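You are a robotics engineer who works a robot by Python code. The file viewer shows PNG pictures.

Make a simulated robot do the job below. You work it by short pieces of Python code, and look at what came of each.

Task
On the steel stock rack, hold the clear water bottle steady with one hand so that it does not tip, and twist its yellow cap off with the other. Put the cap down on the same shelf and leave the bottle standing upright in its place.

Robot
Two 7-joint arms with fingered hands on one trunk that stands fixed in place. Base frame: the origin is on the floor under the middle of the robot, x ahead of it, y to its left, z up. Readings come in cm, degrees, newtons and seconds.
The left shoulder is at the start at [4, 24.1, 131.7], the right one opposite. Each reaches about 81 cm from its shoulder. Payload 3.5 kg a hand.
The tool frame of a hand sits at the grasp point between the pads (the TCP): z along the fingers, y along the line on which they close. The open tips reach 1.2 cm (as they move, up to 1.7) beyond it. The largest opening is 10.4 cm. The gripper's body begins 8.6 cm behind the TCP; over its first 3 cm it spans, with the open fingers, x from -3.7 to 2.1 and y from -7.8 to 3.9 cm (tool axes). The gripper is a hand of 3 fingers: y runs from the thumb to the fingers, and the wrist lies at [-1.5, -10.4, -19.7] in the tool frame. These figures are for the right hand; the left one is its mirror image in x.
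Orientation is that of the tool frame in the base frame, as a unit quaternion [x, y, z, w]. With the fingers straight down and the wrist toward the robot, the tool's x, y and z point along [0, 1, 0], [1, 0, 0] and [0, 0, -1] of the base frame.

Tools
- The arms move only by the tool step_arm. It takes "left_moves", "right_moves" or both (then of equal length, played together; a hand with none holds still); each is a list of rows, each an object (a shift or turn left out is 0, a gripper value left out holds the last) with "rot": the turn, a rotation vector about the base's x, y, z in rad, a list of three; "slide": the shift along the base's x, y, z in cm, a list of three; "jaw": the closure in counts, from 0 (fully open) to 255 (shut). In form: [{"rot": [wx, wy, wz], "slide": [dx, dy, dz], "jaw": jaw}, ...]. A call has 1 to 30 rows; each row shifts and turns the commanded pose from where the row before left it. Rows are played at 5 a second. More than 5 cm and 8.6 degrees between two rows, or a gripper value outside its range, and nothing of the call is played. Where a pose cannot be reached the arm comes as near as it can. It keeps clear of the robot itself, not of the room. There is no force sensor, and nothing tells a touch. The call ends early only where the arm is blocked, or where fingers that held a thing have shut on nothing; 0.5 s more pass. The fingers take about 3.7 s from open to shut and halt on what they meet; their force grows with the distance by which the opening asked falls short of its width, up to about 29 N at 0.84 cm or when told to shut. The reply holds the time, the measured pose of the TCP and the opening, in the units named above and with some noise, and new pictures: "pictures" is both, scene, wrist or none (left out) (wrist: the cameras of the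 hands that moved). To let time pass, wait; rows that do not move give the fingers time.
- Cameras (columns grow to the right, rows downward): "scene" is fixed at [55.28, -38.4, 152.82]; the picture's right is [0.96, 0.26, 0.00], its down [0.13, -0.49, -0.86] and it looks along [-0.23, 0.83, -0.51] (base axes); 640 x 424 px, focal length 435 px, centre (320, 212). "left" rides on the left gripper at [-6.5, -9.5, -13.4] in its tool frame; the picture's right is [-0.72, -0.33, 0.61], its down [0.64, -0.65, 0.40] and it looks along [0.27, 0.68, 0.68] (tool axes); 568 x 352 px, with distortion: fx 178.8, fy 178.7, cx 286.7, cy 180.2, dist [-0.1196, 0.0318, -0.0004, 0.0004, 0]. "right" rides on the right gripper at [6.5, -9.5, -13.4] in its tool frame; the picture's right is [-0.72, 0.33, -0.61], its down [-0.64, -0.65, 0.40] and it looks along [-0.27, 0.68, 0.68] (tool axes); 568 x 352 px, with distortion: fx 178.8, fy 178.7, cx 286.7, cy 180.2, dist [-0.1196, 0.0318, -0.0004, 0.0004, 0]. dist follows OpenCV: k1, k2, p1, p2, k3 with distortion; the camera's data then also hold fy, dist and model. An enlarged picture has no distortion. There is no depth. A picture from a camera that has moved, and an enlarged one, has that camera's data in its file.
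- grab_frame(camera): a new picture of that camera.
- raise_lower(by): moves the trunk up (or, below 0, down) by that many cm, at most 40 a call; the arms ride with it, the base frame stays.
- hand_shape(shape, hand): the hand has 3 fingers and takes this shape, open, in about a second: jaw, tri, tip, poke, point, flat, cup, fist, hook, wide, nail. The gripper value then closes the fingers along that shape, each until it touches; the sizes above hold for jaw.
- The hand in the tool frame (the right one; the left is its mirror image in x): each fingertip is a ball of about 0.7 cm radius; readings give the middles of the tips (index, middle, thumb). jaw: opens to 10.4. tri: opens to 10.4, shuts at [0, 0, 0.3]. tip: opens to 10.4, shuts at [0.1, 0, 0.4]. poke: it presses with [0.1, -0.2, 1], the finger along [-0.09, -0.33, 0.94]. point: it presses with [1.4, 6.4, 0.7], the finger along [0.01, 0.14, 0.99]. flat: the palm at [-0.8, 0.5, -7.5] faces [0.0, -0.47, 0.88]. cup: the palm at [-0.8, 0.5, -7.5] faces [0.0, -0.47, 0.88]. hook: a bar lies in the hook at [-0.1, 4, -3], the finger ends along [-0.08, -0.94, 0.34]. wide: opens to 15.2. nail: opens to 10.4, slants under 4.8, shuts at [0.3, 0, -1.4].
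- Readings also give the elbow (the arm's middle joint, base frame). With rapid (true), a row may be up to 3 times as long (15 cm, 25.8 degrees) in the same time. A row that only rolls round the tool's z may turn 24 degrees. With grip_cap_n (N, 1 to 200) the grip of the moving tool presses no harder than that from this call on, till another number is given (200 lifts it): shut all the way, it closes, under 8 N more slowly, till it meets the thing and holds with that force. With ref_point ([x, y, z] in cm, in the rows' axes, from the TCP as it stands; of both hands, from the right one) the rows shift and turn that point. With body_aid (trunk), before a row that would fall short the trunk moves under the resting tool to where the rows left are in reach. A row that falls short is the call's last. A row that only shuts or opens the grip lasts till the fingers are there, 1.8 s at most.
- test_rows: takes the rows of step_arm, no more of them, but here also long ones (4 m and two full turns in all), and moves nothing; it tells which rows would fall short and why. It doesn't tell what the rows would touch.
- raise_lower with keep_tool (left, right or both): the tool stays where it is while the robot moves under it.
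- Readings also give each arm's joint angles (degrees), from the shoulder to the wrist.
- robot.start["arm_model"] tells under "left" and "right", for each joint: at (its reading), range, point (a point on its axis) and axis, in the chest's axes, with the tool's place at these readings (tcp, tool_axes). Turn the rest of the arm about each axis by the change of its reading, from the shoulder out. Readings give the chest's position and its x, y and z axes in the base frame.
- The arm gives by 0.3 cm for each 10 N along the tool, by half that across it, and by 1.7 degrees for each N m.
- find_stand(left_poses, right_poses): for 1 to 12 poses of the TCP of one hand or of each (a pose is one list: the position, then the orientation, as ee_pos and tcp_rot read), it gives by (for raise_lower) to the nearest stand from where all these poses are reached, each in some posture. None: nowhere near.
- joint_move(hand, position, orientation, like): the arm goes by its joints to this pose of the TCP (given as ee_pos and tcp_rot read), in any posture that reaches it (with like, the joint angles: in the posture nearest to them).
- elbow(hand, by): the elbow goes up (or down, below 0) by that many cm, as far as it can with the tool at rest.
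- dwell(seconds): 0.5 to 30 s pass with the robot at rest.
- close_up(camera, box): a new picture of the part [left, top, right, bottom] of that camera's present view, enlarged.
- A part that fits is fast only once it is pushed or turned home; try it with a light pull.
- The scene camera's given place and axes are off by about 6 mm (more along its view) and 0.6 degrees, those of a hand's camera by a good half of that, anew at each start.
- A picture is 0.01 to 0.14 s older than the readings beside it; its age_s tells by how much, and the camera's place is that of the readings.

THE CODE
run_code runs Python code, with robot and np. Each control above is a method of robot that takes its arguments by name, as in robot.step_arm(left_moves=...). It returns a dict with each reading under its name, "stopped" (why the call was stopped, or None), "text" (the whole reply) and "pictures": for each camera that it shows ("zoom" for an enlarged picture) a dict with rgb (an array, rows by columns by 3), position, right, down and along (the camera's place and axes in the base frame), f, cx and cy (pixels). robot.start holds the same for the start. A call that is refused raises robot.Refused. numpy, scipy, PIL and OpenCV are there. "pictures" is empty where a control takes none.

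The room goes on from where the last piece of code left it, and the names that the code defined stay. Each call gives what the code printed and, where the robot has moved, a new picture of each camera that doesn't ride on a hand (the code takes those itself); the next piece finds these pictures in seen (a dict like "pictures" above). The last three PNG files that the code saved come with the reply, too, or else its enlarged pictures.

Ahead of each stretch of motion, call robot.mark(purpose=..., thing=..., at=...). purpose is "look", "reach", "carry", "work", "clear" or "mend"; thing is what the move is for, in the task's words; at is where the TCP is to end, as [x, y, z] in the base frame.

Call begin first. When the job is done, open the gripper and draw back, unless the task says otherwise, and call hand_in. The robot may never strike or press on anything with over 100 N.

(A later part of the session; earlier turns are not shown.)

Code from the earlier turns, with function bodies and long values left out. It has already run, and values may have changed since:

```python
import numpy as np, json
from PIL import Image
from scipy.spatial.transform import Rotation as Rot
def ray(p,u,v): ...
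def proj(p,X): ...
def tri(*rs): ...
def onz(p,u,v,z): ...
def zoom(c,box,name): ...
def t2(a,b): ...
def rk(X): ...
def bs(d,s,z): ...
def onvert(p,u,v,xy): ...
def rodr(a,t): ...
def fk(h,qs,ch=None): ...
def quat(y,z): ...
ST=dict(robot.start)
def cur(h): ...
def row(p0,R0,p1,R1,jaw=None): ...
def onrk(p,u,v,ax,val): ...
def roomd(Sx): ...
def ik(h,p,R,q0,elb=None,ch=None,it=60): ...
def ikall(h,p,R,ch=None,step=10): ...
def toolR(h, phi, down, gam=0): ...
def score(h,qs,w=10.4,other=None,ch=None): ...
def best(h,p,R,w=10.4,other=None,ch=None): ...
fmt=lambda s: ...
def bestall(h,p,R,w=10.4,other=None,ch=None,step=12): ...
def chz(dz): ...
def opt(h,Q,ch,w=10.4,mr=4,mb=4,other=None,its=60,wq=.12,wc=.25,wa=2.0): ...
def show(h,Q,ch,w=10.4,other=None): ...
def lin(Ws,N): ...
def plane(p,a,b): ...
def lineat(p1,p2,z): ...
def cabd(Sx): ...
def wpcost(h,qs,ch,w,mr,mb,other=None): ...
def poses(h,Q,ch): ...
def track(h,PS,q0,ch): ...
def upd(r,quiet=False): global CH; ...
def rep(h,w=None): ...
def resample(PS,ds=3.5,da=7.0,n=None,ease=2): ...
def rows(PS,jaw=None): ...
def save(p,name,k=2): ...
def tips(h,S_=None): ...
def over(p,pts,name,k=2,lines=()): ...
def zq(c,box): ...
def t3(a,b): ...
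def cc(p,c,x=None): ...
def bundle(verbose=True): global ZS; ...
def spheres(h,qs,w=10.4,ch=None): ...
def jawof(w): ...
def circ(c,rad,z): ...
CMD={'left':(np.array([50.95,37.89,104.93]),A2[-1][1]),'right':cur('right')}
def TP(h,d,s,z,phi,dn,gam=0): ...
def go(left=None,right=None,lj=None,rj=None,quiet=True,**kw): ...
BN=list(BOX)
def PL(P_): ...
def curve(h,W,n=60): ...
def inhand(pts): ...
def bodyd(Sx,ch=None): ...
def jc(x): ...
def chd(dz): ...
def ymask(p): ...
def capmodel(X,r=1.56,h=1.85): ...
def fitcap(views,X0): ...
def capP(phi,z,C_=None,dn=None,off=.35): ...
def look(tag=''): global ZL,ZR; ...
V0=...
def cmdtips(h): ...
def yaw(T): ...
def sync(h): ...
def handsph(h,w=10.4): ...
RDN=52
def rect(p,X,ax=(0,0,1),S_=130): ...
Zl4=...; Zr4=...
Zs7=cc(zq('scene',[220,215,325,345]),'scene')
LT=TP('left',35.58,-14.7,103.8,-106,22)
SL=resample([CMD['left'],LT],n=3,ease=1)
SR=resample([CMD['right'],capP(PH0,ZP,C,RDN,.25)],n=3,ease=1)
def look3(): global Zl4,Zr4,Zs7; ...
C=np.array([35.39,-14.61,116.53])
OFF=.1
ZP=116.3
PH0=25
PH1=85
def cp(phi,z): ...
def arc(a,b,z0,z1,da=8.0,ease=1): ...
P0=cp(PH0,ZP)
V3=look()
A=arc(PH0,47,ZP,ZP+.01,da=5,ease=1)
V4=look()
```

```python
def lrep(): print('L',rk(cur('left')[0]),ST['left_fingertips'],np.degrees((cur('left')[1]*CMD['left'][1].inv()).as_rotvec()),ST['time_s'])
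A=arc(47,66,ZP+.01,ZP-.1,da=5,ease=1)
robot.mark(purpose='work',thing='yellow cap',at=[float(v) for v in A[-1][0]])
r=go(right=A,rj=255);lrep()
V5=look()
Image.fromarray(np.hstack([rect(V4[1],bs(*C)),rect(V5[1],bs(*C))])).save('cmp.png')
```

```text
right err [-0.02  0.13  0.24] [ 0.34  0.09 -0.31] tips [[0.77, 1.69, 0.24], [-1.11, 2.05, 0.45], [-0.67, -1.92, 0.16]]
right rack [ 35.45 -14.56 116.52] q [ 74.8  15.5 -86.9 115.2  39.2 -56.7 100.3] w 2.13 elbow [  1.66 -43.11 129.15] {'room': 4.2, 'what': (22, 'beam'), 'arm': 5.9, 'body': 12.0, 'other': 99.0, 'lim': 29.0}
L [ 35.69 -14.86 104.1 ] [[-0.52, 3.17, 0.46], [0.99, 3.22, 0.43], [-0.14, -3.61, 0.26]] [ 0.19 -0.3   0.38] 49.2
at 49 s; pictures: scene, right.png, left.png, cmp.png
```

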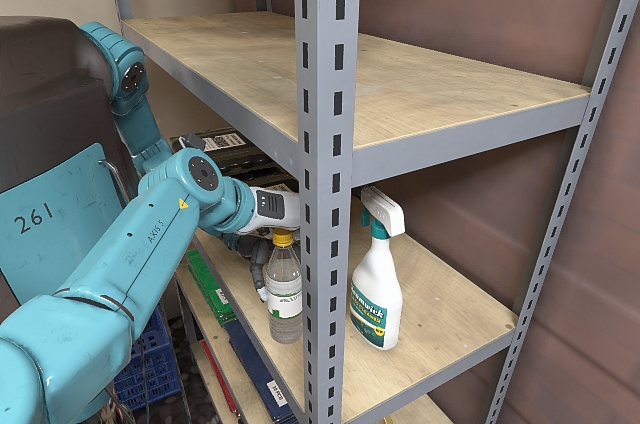

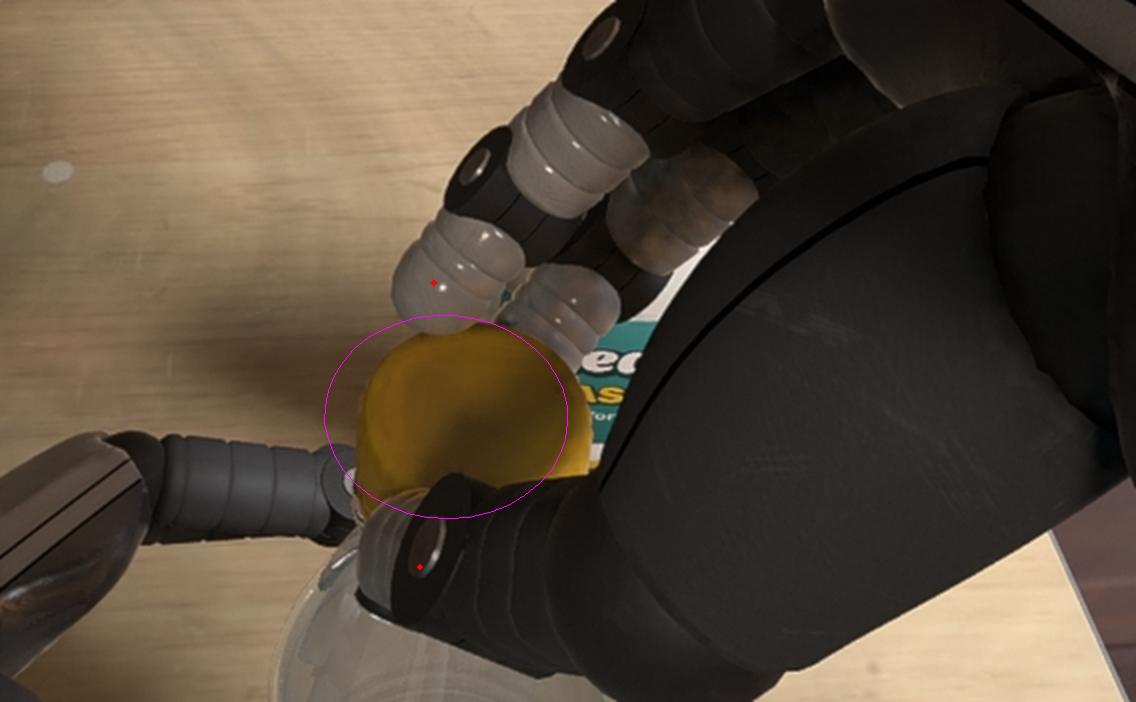

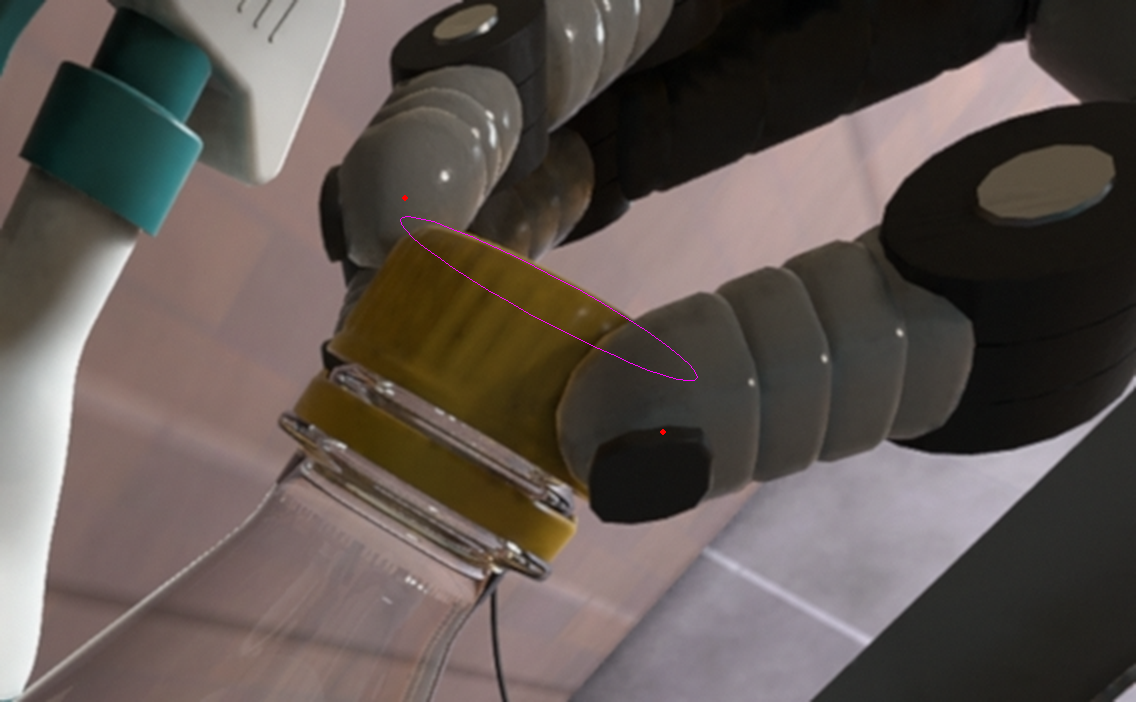

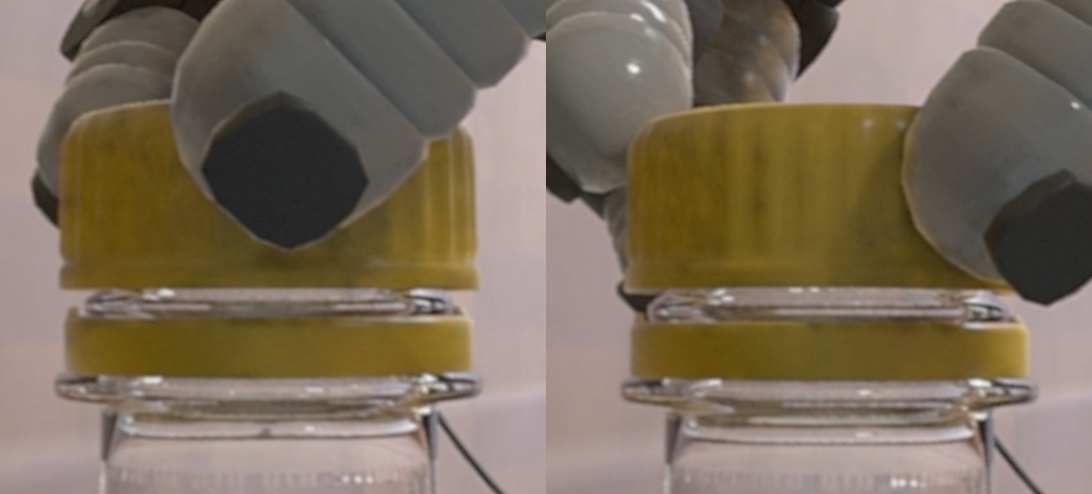

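```python
def gap(p,X=None,verbose=True):
    im=rect(p,bs(*C) if X is None else X).astype(float);yel=(im[...,0]+im[...,1])/2-im[...,2];yel=yel/(im[...,0]+10)
    out=[]
    for c in range(150,420,30):
        m=yel[:,c-8:c+8].mean(1)>.42;e=np.nonzero(np.diff(m.astype(int)))[0]
        if len(e)>=4:out.append((e[-2]-e[-3],e[-1]-e[-2],e[-3]-e[-4]))
    out=np.array(out)/130
    if verbose:print('gap',out[:,0],'ring',np.median(out[:,1]),'cap',out[:,2].max())
    return np.median(out[:,0])
for V in (V0,V3,V4,V5):print(round(gap(V[1],bs(38.6,-15.42,116.45) if V is V0 else None,False),3))
A=arc(66,PH1,ZP-.1,ZP-.08,da=7,ease=1)
robot.mark(purpose='work',thing='yellow cap',at=[float(v) for v in A[-1][0]])
r=go(right=A,rj=255,grip_cap_n=15);lrep()
V6=look();print(gap(V6[1]))
Image.fromarray(np.hstack([rect(V5[1],bs(*C)),rect(V6[1],bs(*C))])).save('cmp.png')
```

```text
0.254
0.254
0.262
0.3
right err [ 0.16  0.06 -0.01] [ 0.08  0.03 -0.37] tips [[0.59, 1.81, 0.41], [-1.1, 1.9, 0.38], [-0.14, -2.1, 0.31]]
right rack [ 35.54 -14.74 116.29] q [ 81.2  16.7 -91.2 104.5  67.8 -38.2  67.2] w 2.41 elbow [  1.53 -44.14 132.25] {'room': 2.5, 'what': (8, 'beam'), 'arm': 2.5, 'body': 14.8, 'other': 99.0, 'lim': 40.0}
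L [ 35.69 -14.84 104.1 ] [[-0.52, 3.17, 0.46], [0.99, 3.22, 0.43], [-0.14, -3.61, 0.26]] [ 0.17 -0.07  0.12] 50.5
gap [0.3  0.31 0.31 0.32 0.31 0.31 0.32 0.36 0.3 ] ring 0.4153846153846154 cap 1.3846153846153846
0.3076923076923077
at 50 s; pictures: scene, right.png, left.png, cmp.png
```

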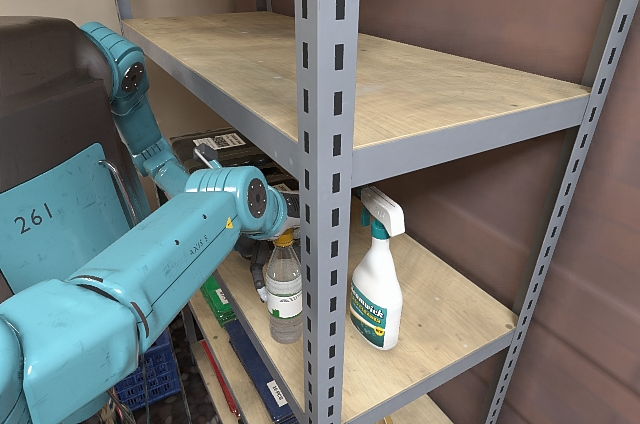

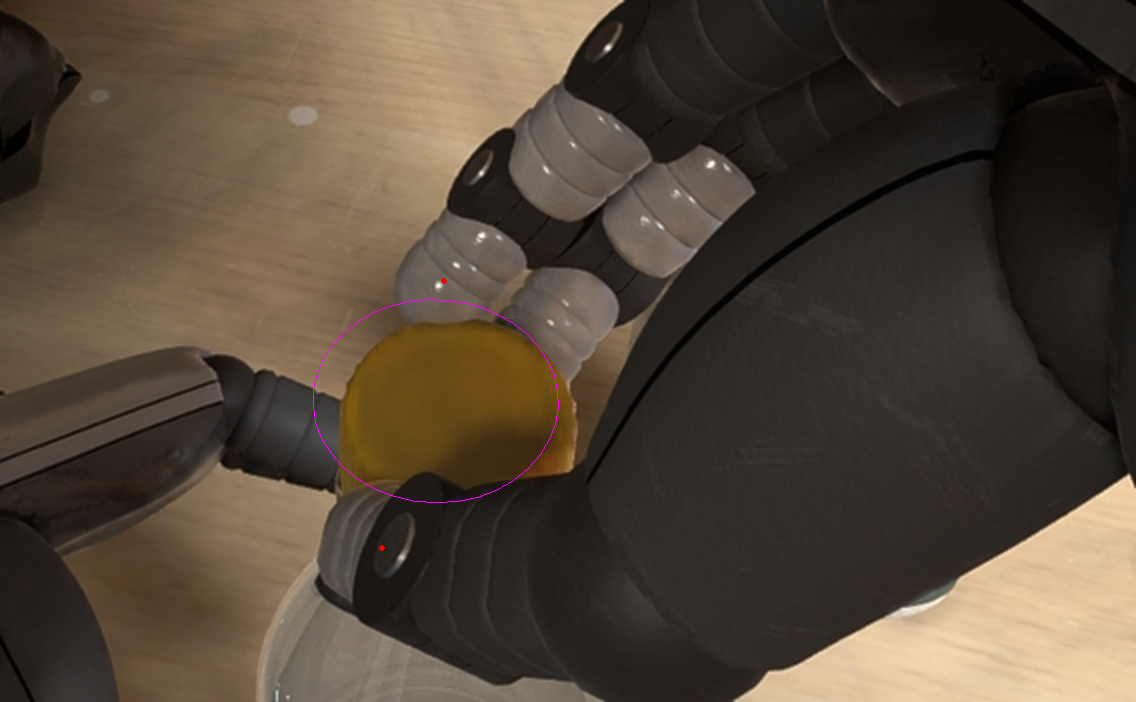

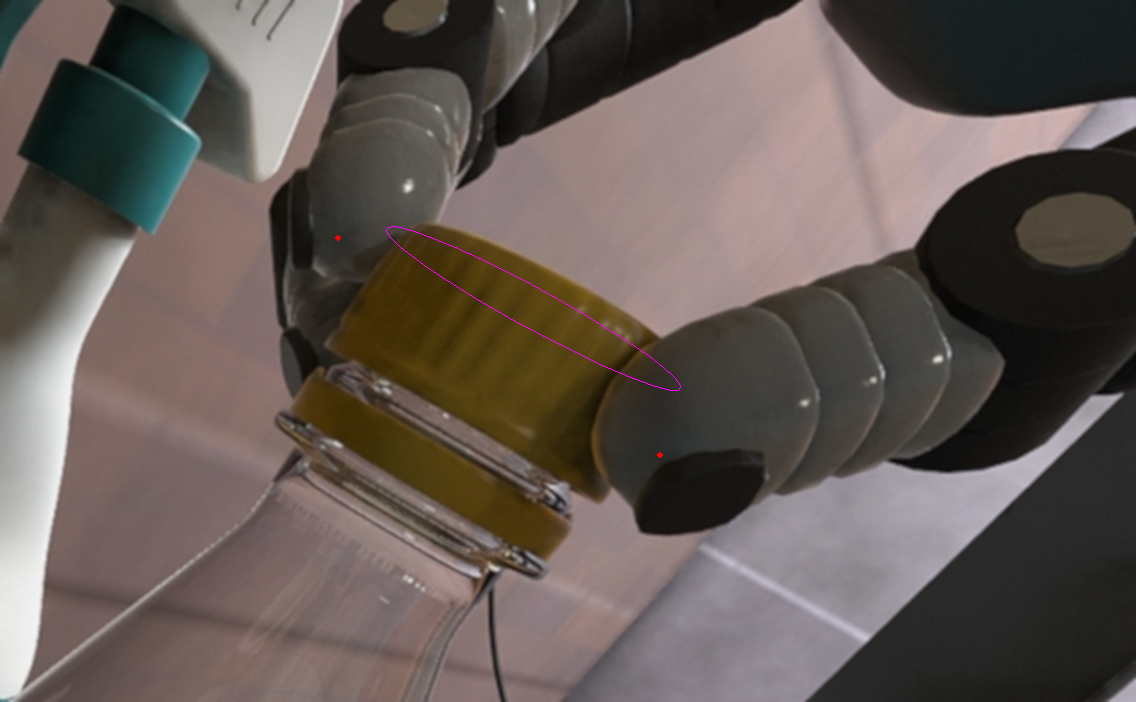

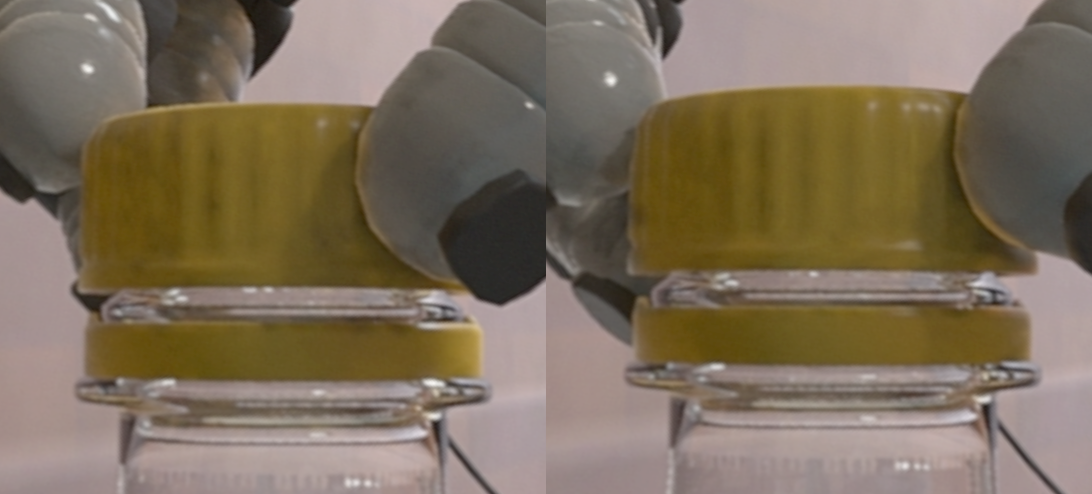

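```python
C=np.array([35.36,-14.67,116.6]);ZC=ZP-.08;GAPS=[.308]
def cycle(zgrip,rise,ph0=26,force=12):
    global ZC
    back=resample([CMD['right']]+[cp(p,z) for p,z in zip(np.linspace(PH1,ph0,12)[1:],np.linspace(ZC,zgrip,12)[1:])],da=8.4,ease=1)
    fwd=arc(ph0,PH1,zgrip,zgrip+rise,da=8.4,ease=1)
    seq=[CMD['right']]+back+fwd;jo=jawof(4.3);jw=[jo]*len(back)+[255]*len(fwd)
    robot.mark(purpose='work',thing='yellow cap',at=[float(v) for v in fwd[-1][0]])
    r=go(right=seq,rj=jw,grip_cap_n=force);lrep();ZC=zgrip+rise
    V=look();GAPS.append(round(float(gap(V[1])),3));print(GAPS);return r,V
r,V7=cycle(116.33,.06)
Image.fromarray(np.hstack([rect(V6[1],bs(*C)),rect(V7[1],bs(*C))])).save('cmp.png')
```

```text
right err [ 0.   -0.04 -0.03] [ 0.26  0.15 -0.  ] tips [[0.55, 1.99, 0.36], [-1.16, 2.08, 0.44], [-0.02, -2.18, 0.3]]
right rack [ 35.33 -14.76 116.44] q [ 83.1  16.8 -93.3 104.8  68.1 -36.3  68.4] w 2.4 elbow [  1.7  -44.05 133.13] {'room': 2.5, 'what': (9, 'beam'), 'arm': 2.5, 'body': 14.8, 'other': 99.0, 'lim': 39.0}
L [ 35.68 -14.79 104.08] [[-0.6, 3.21, 0.43], [0.99, 3.22, 0.43], [0.06, -3.7, 0.3]] [0.14 0.06 0.03] 56.9
gap [0.39 0.38 0.38 0.38 0.39 0.39 0.4  0.41 0.39] ring 0.4230769230769231 cap 1.4230769230769231
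[0.308, 0.392]
at 57 s; pictures: scene, right.png, left.png, cmp.png
```

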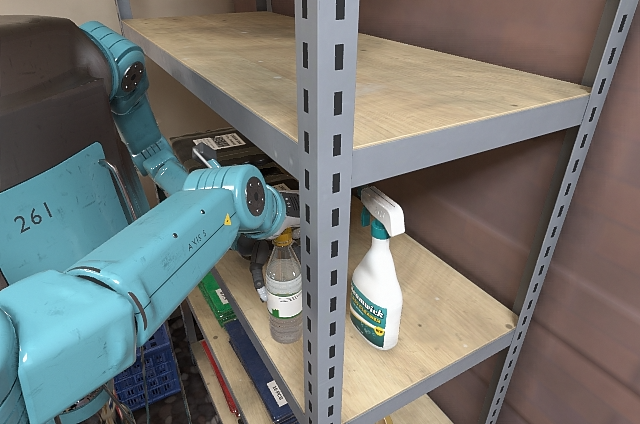

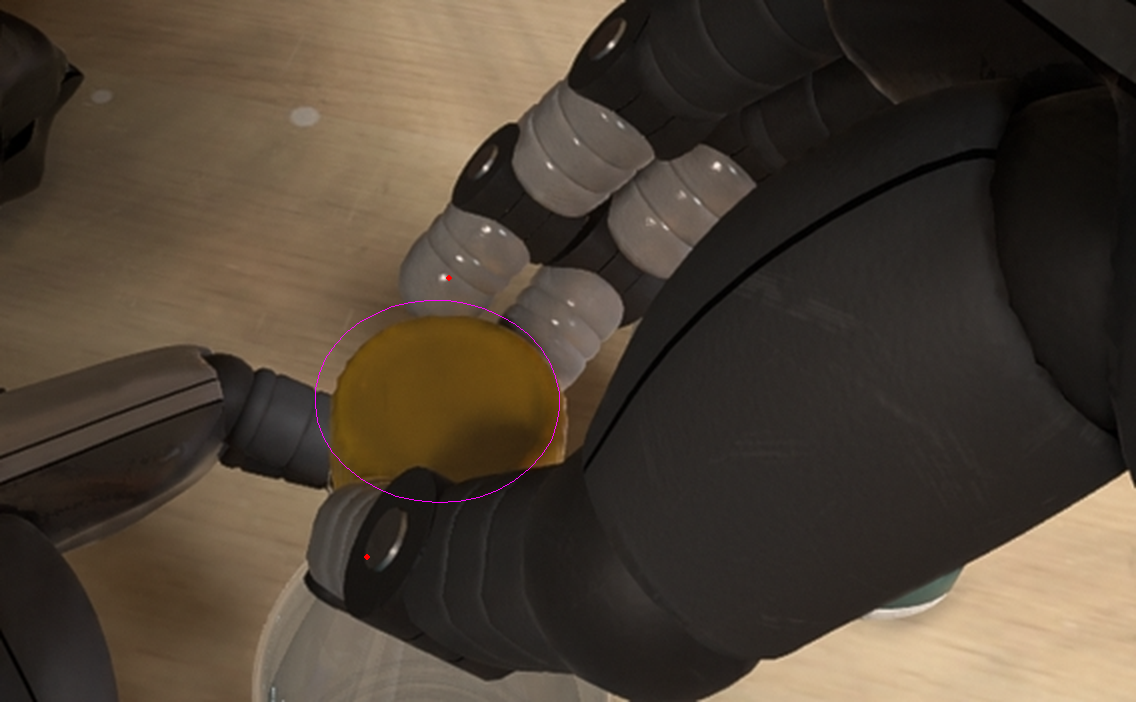

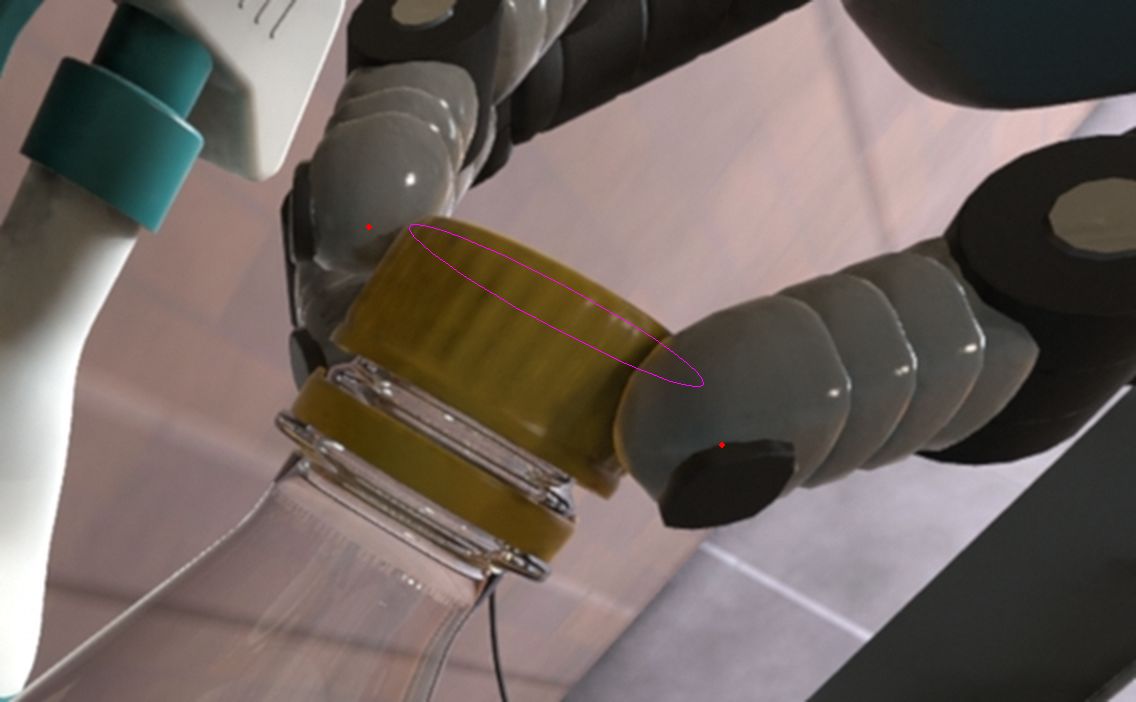

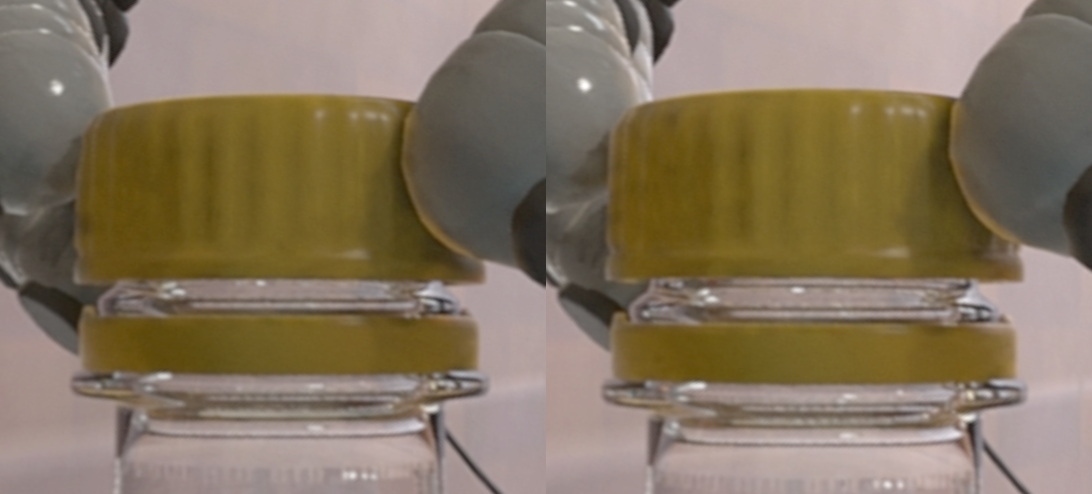

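```python
r,V8=cycle(116.38,.14)
Image.fromarray(np.hstack([rect(V7[1],bs(*C)),rect(V8[1],bs(*C))])).save('cmp.png')
```

```text
right err [ 0.15  0.03 -0.18] [-0.06 -0.1  -0.17] tips [[0.56, 1.91, 0.47], [-1.12, 1.92, 0.4], [0.07, -2.17, 0.27]]
right rack [ 35.48 -14.82 116.42] q [ 84.5  16.6 -94.5 104.7  68.4 -35.7  69.1] w 2.4 elbow [  1.97 -44.19 133.83] {'room': 2.3, 'what': (8, 'beam'), 'arm': 2.3, 'body': 14.8, 'other': 99.0, 'lim': 39.0}
L [ 35.69 -14.81 104.1 ] [[-0.6, 3.21, 0.43], [1.14, 3.13, 0.34], [0.06, -3.7, 0.3]] [ 0.06 -0.08  0.02] 63.6
gap [0.45 0.45 0.45 0.46 0.45 0.45 0.46 0.42 0.45] ring 0.4307692307692308 cap 1.4153846153846155
[0.308, 0.392, 0.446]
at 64 s; pictures: scene, right.png, left.png, cmp.png
```

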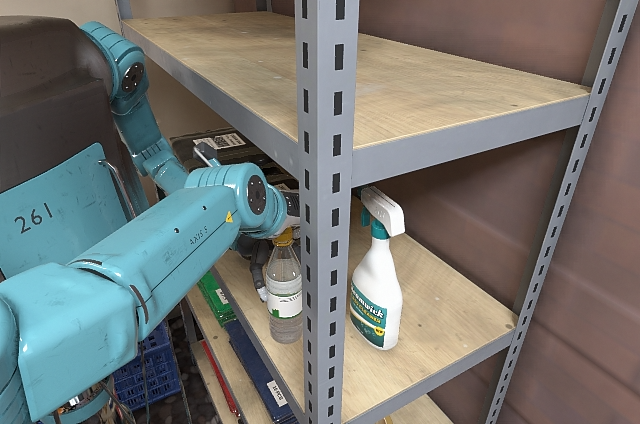

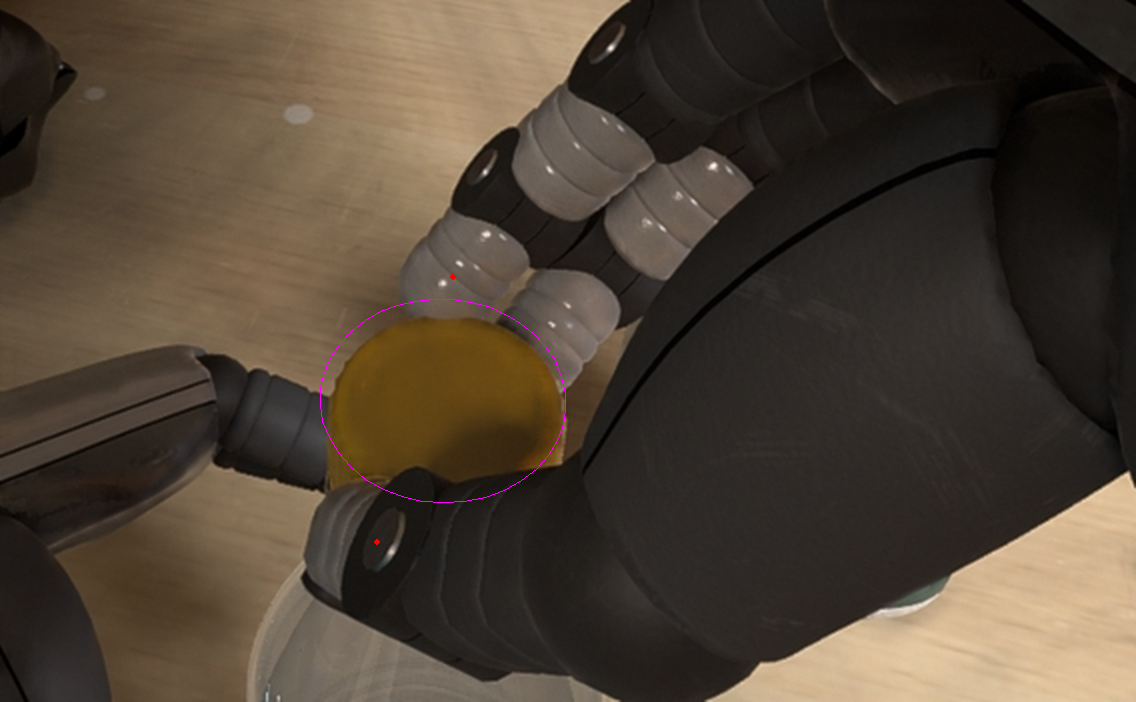

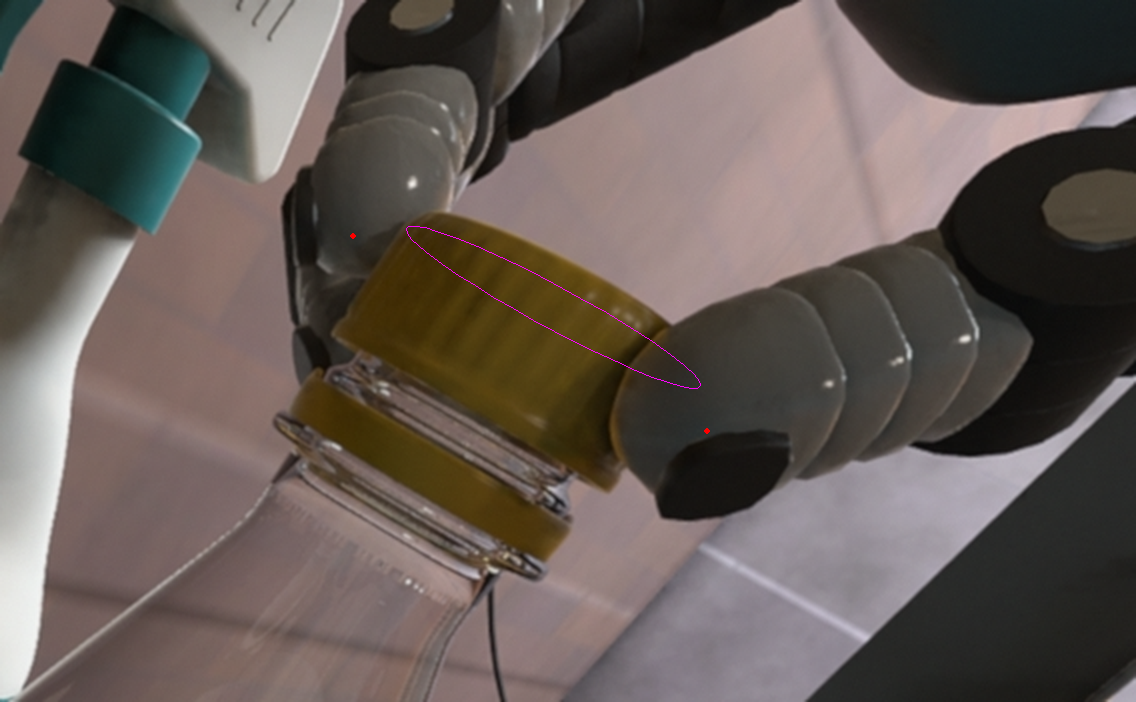

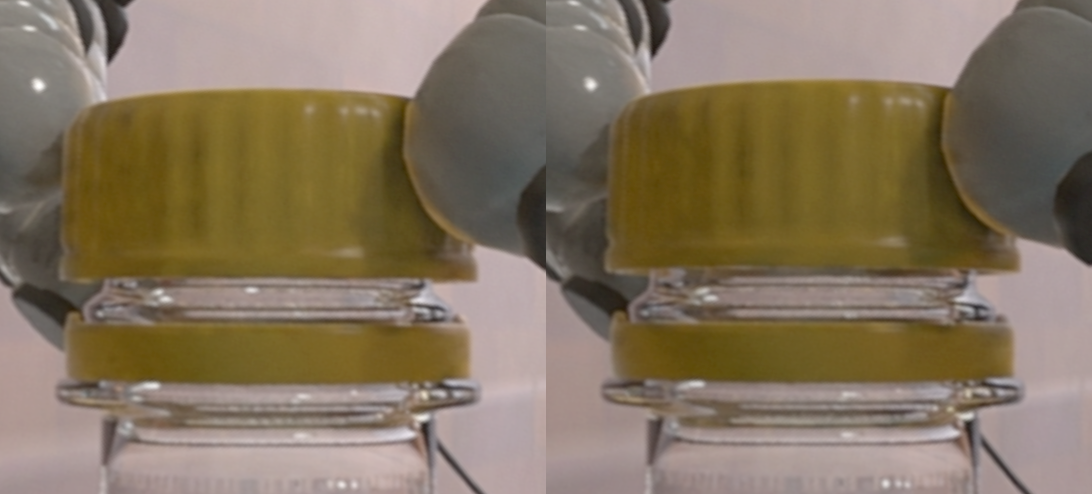

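```python
r,V9=cycle(116.44,.17)
Image.fromarray(np.hstack([rect(V8[1],bs(*C)),rect(V9[1],bs(*C))])).save('cmp.png')
```

```text
right err [ 0.01 -0.03  0.07] [-0.1  -0.2  -0.18] tips [[0.56, 1.91, 0.47], [-1.07, 2.02, 0.38], [0.11, -2.0, 0.27]]
right rack [ 35.34 -14.76 116.76] q [ 86.5  16.7 -96.4 105.3  68.4 -34.2  70.8] w 2.48 elbow [  1.78 -44.32 134.54] {'room': 2.3, 'what': (9, 'beam'), 'arm': 2.5, 'body': 14.7, 'other': 99.0, 'lim': 39.0}
L [ 35.65 -14.87 104.09] [[-0.6, 3.21, 0.43], [1.02, 3.23, 0.42], [0.06, -3.7, 0.3]] [ 0.06 -0.08  0.02] 70.3
gap [0.53 0.54 0.52 0.53 0.53 0.52 0.53 0.54 0.52] ring 0.4230769230769231 cap 1.3846153846153846
[0.308, 0.392, 0.446, 0.531]
at 70 s; pictures: scene, right.png, left.png, cmp.png
```

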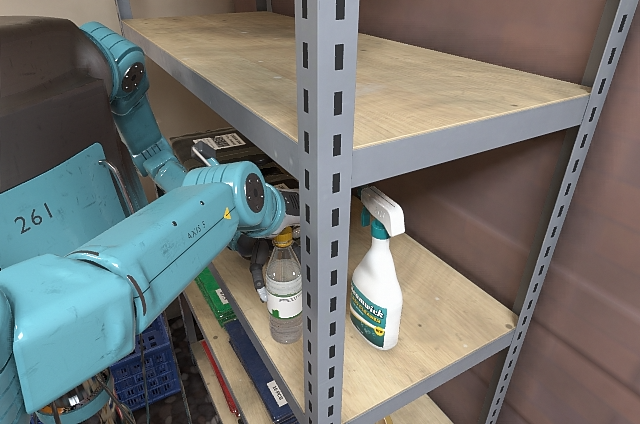

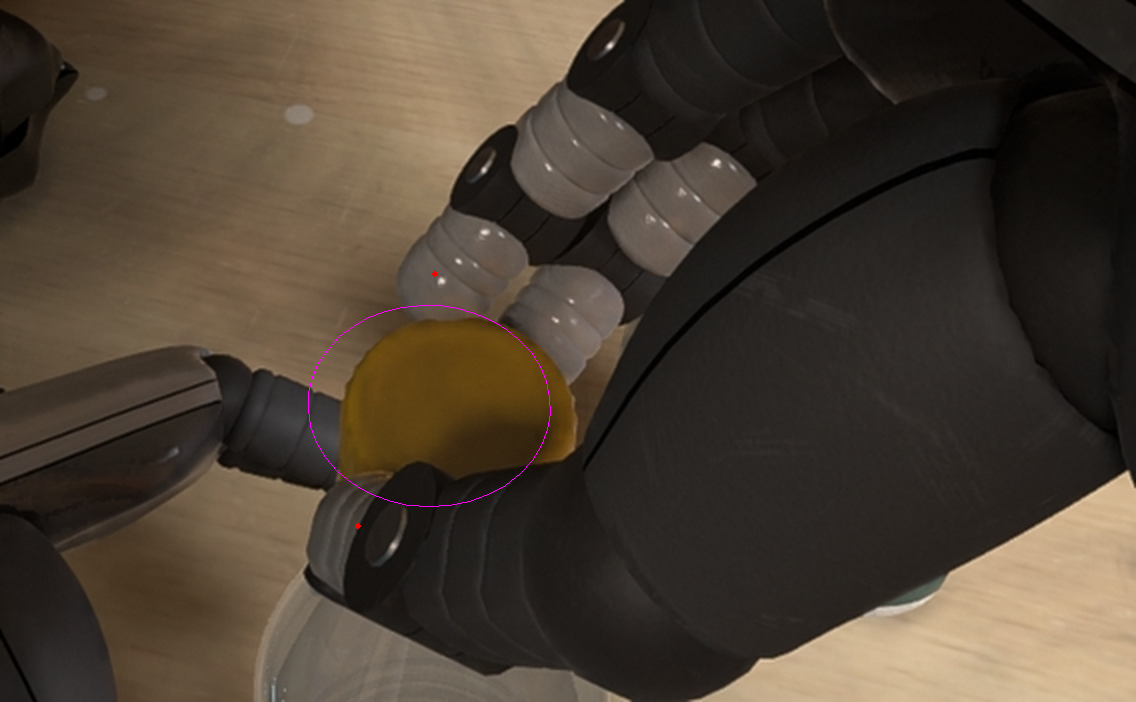

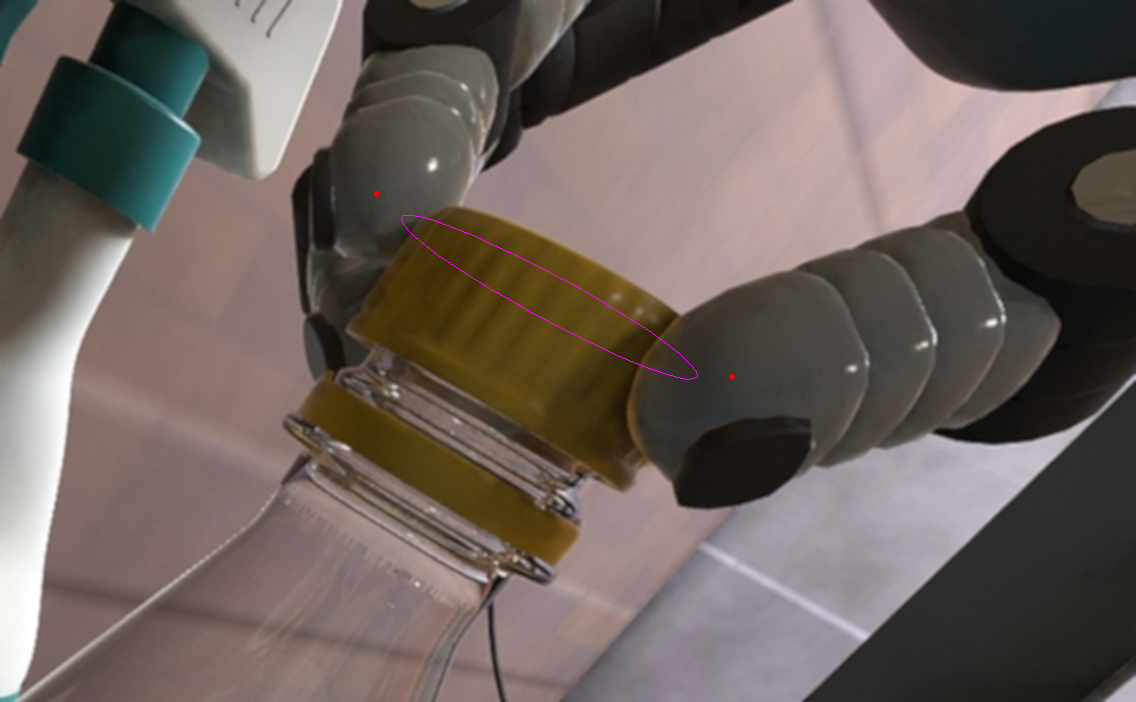

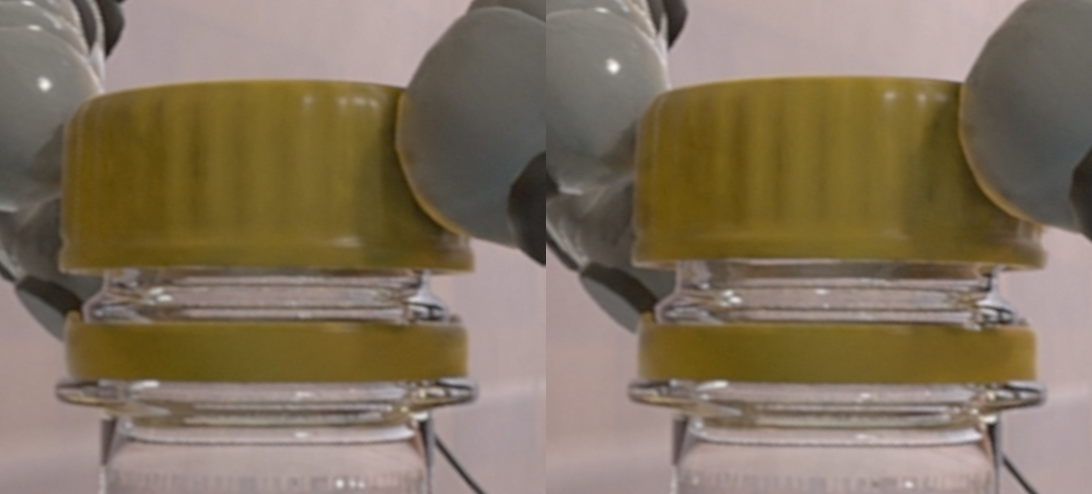

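```python
C=np.array([35.34,-14.68,116.8])
r,V10=cycle(116.47,.2,27)
Image.fromarray(np.hstack([rect(V9[1],bs(*C)),rect(V10[1],bs(*C))])).save('cmp.png')
```

```text
right err [0.04 0.06 0.1 ] [ 0.06 -0.04  0.05] tips [[0.56, 1.91, 0.47], [-1.07, 2.02, 0.38], [0.02, -2.02, 0.35]]
right rack [ 35.4  -14.73 116.85] q [ 87.2  16.6 -97.1 104.9  69.8 -33.3  70.2] w 2.52 elbow [  1.92 -44.33 134.6 ] {'room': 2.2, 'what': (9, 'beam'), 'arm': 2.3, 'body': 14.9, 'other': 99.0, 'lim': 39.0}
L [ 35.67 -14.84 104.06] [[-0.6, 3.21, 0.43], [1.02, 3.23, 0.42], [-0.03, -3.56, 0.32]] [ 0.2  -0.16 -0.01] 76.6
gap [0.84 0.85 0.85 0.86 0.86 0.87 0.88 0.89 0.85] ring 0.4230769230769231 cap 1.3692307692307693
[0.308, 0.392, 0.446, 0.531, 0.862]
at 77 s; pictures: scene, right.png, left.png, cmp.png
```

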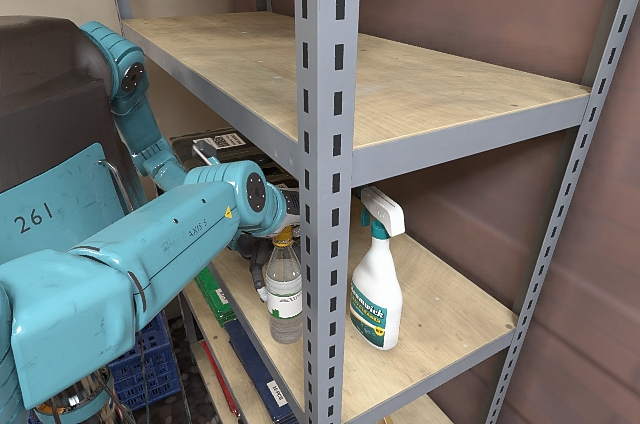

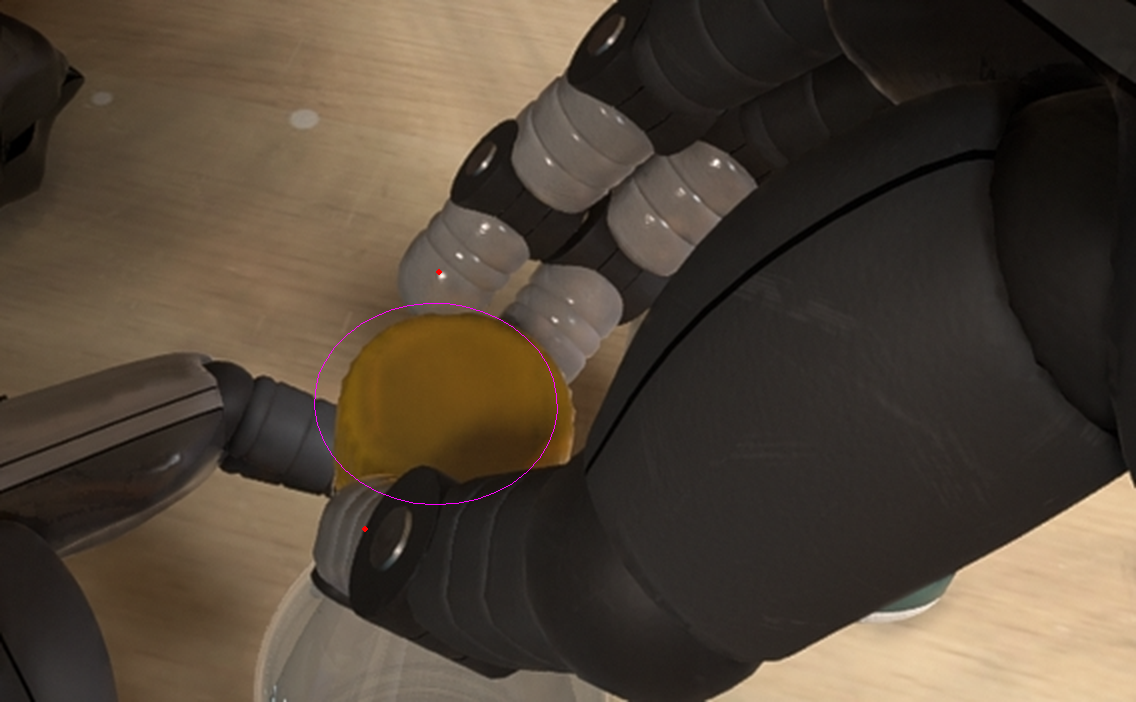

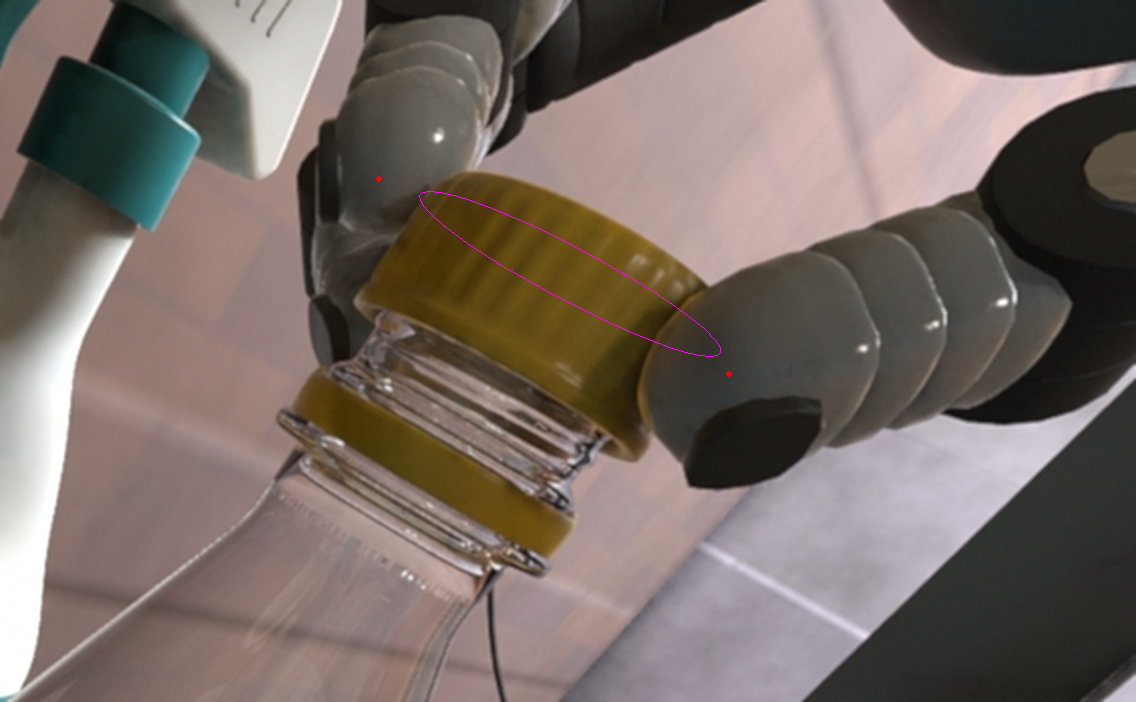

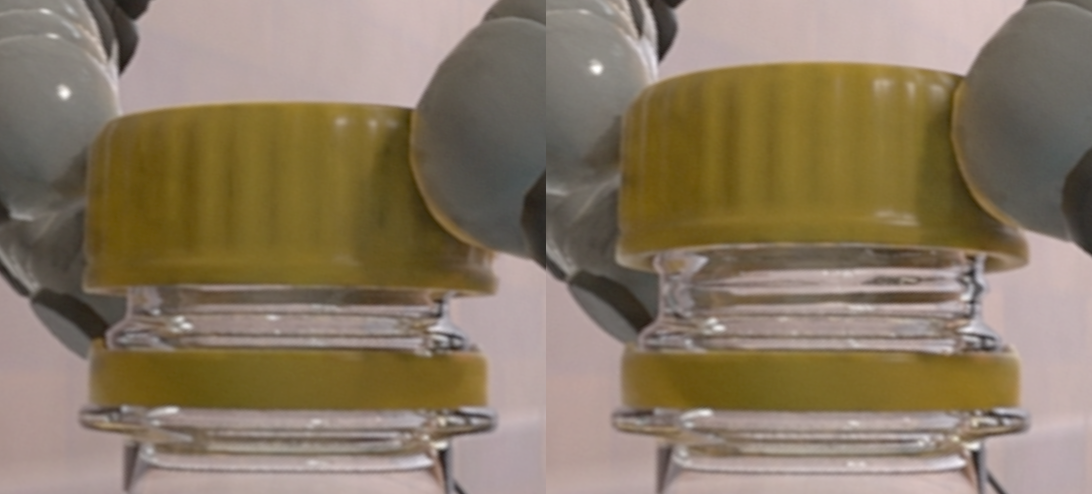

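```python
BOT=np.array([[*bs(35.4,-14.7,z),r_] for z,r_ in[(97,3.3),(100,3.3),(103,3.3),(106,3.3),(108,3.3),(111,2.5),(113,1.8),(115,1.6)]])
OTH=np.r_[spheres('left',ST['left_joint angles'],5.4),BOT]
def placeP(d,s,phi,h=0,dn=58,roll=-7):
    f=np.radians(phi+45);R=Rot.from_rotvec(np.radians(roll)*np.array([np.cos(f),np.sin(f),0]))*Rot.from_matrix(toolR('right',phi,dn))
    return (bs(d,s,ZS+.05+.72+h-R.apply([-1.08,2.0,.4])[2]),R)
def sc2(x,w):
    Sx=spheres('right',x,w);D=roomd(Sx);D[14:20,BN.index('mid')]=9;i,j=np.unravel_index(D.argmin(),D.shape);s=score('right',x,w,OTH)
    return round(float(D.min()),1),(int(i),BN[j]),float(s['other']),float(s['body']),s['lim']
for d,s in [(38.5,-23),(40,-23.5),(40,-25),(41,-27)]:
    for phi in [15,25,35,45]:
        P_=placeP(d,s,phi);x,e=ik('right',P_[0],P_[1].as_matrix(),[60,15,-85,90,10,-30,130]);print(d,s,phi,x.round(),round(e,1),sc2(x,4.3))
```

```text
38.5 -23 15 [ 45.  -1. -92.  82. -10. -82. 133.] 0.0 (3.8, (20, 'mid'), -0.7, 5.9, 22)
38.5 -23 25 [ 47.   4. -94.  86.  -8. -74. 129.] 0.0 (3.8, (20, 'mid'), -0.1, 7.9, 27)
38.5 -23 35 [ 51.   8. -96.  89.  -5. -64. 125.] 0.0 (3.7, (12, 'post'), 1.0, 9.7, 31)
38.5 -23 45 [ 55.  11. -99.  89.  -2. -53. 121.] 0.0 (2.9, (11, 'post'), 2.3, 11.3, 34)
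40 -23.5 15 [ 46.  -3. -92.  78.  -9. -80. 133.] 0.0 (3.8, (20, 'mid'), -2.1, 5.6, 20)
40 -23.5 25 [ 49.   2. -94.  82.  -7. -71. 129.] 0.0 (3.7, (16, 'spray'), -1.4, 7.6, 25)
40 -23.5 35 [ 52.   6. -96.  85.  -4. -61. 125.] 0.0 (3.3, (16, 'spray'), -0.4, 9.4, 29)
40 -23.5 45 [ 56.   9. -99.  85.  -0. -50. 121.] 0.0 (2.7, (10, 'post'), 1.1, 11.0, 32)
40 -25 15 [ 47.  -2. -91.  78.  -8. -79. 133.] 0.0 (3.8, (20, 'mid'), -2.9, 6.3, 21)
40 -25 25 [ 50.   3. -93.  82.  -6. -70. 129.] 0.0 (3.6, (11, 'post'), -1.9, 8.3, 26)
40 -25 35 [ 53.   8. -96.  84.  -3. -60. 124.] 0.0 (2.6, (11, 'post'), -0.2, 10.0, 31)
40 -25 45 [ 57.  11. -99.  85.   1. -48. 121.] 0.0 (1.2, (10, 'post'), 1.6, 11.5, 34)
41 -27 15 [ 49.  -1. -91.  76.  -7. -75. 132.] 0.0 (3.5, (11, 'post'), -2.6, 6.8, 22)
41 -27 25 [ 51.   4. -93.  79.  -4. -66. 128.] 0.0 (2.5, (11, 'post'), -1.6, 8.7, 27)
41 -27 35 [ 55.   8. -96.  81.  -1. -56. 124.] 0.0 (1.0, (10, 'post'), 0.1, 10.4, 31)
41 -27 45 [  59.   10. -100.   81.    3.  -44.  120.] 0.0 (-0.5, (10, 'post'), 2.1, 11.8, 33)
at 77 s; pictures: none, as the robot has not moved
```

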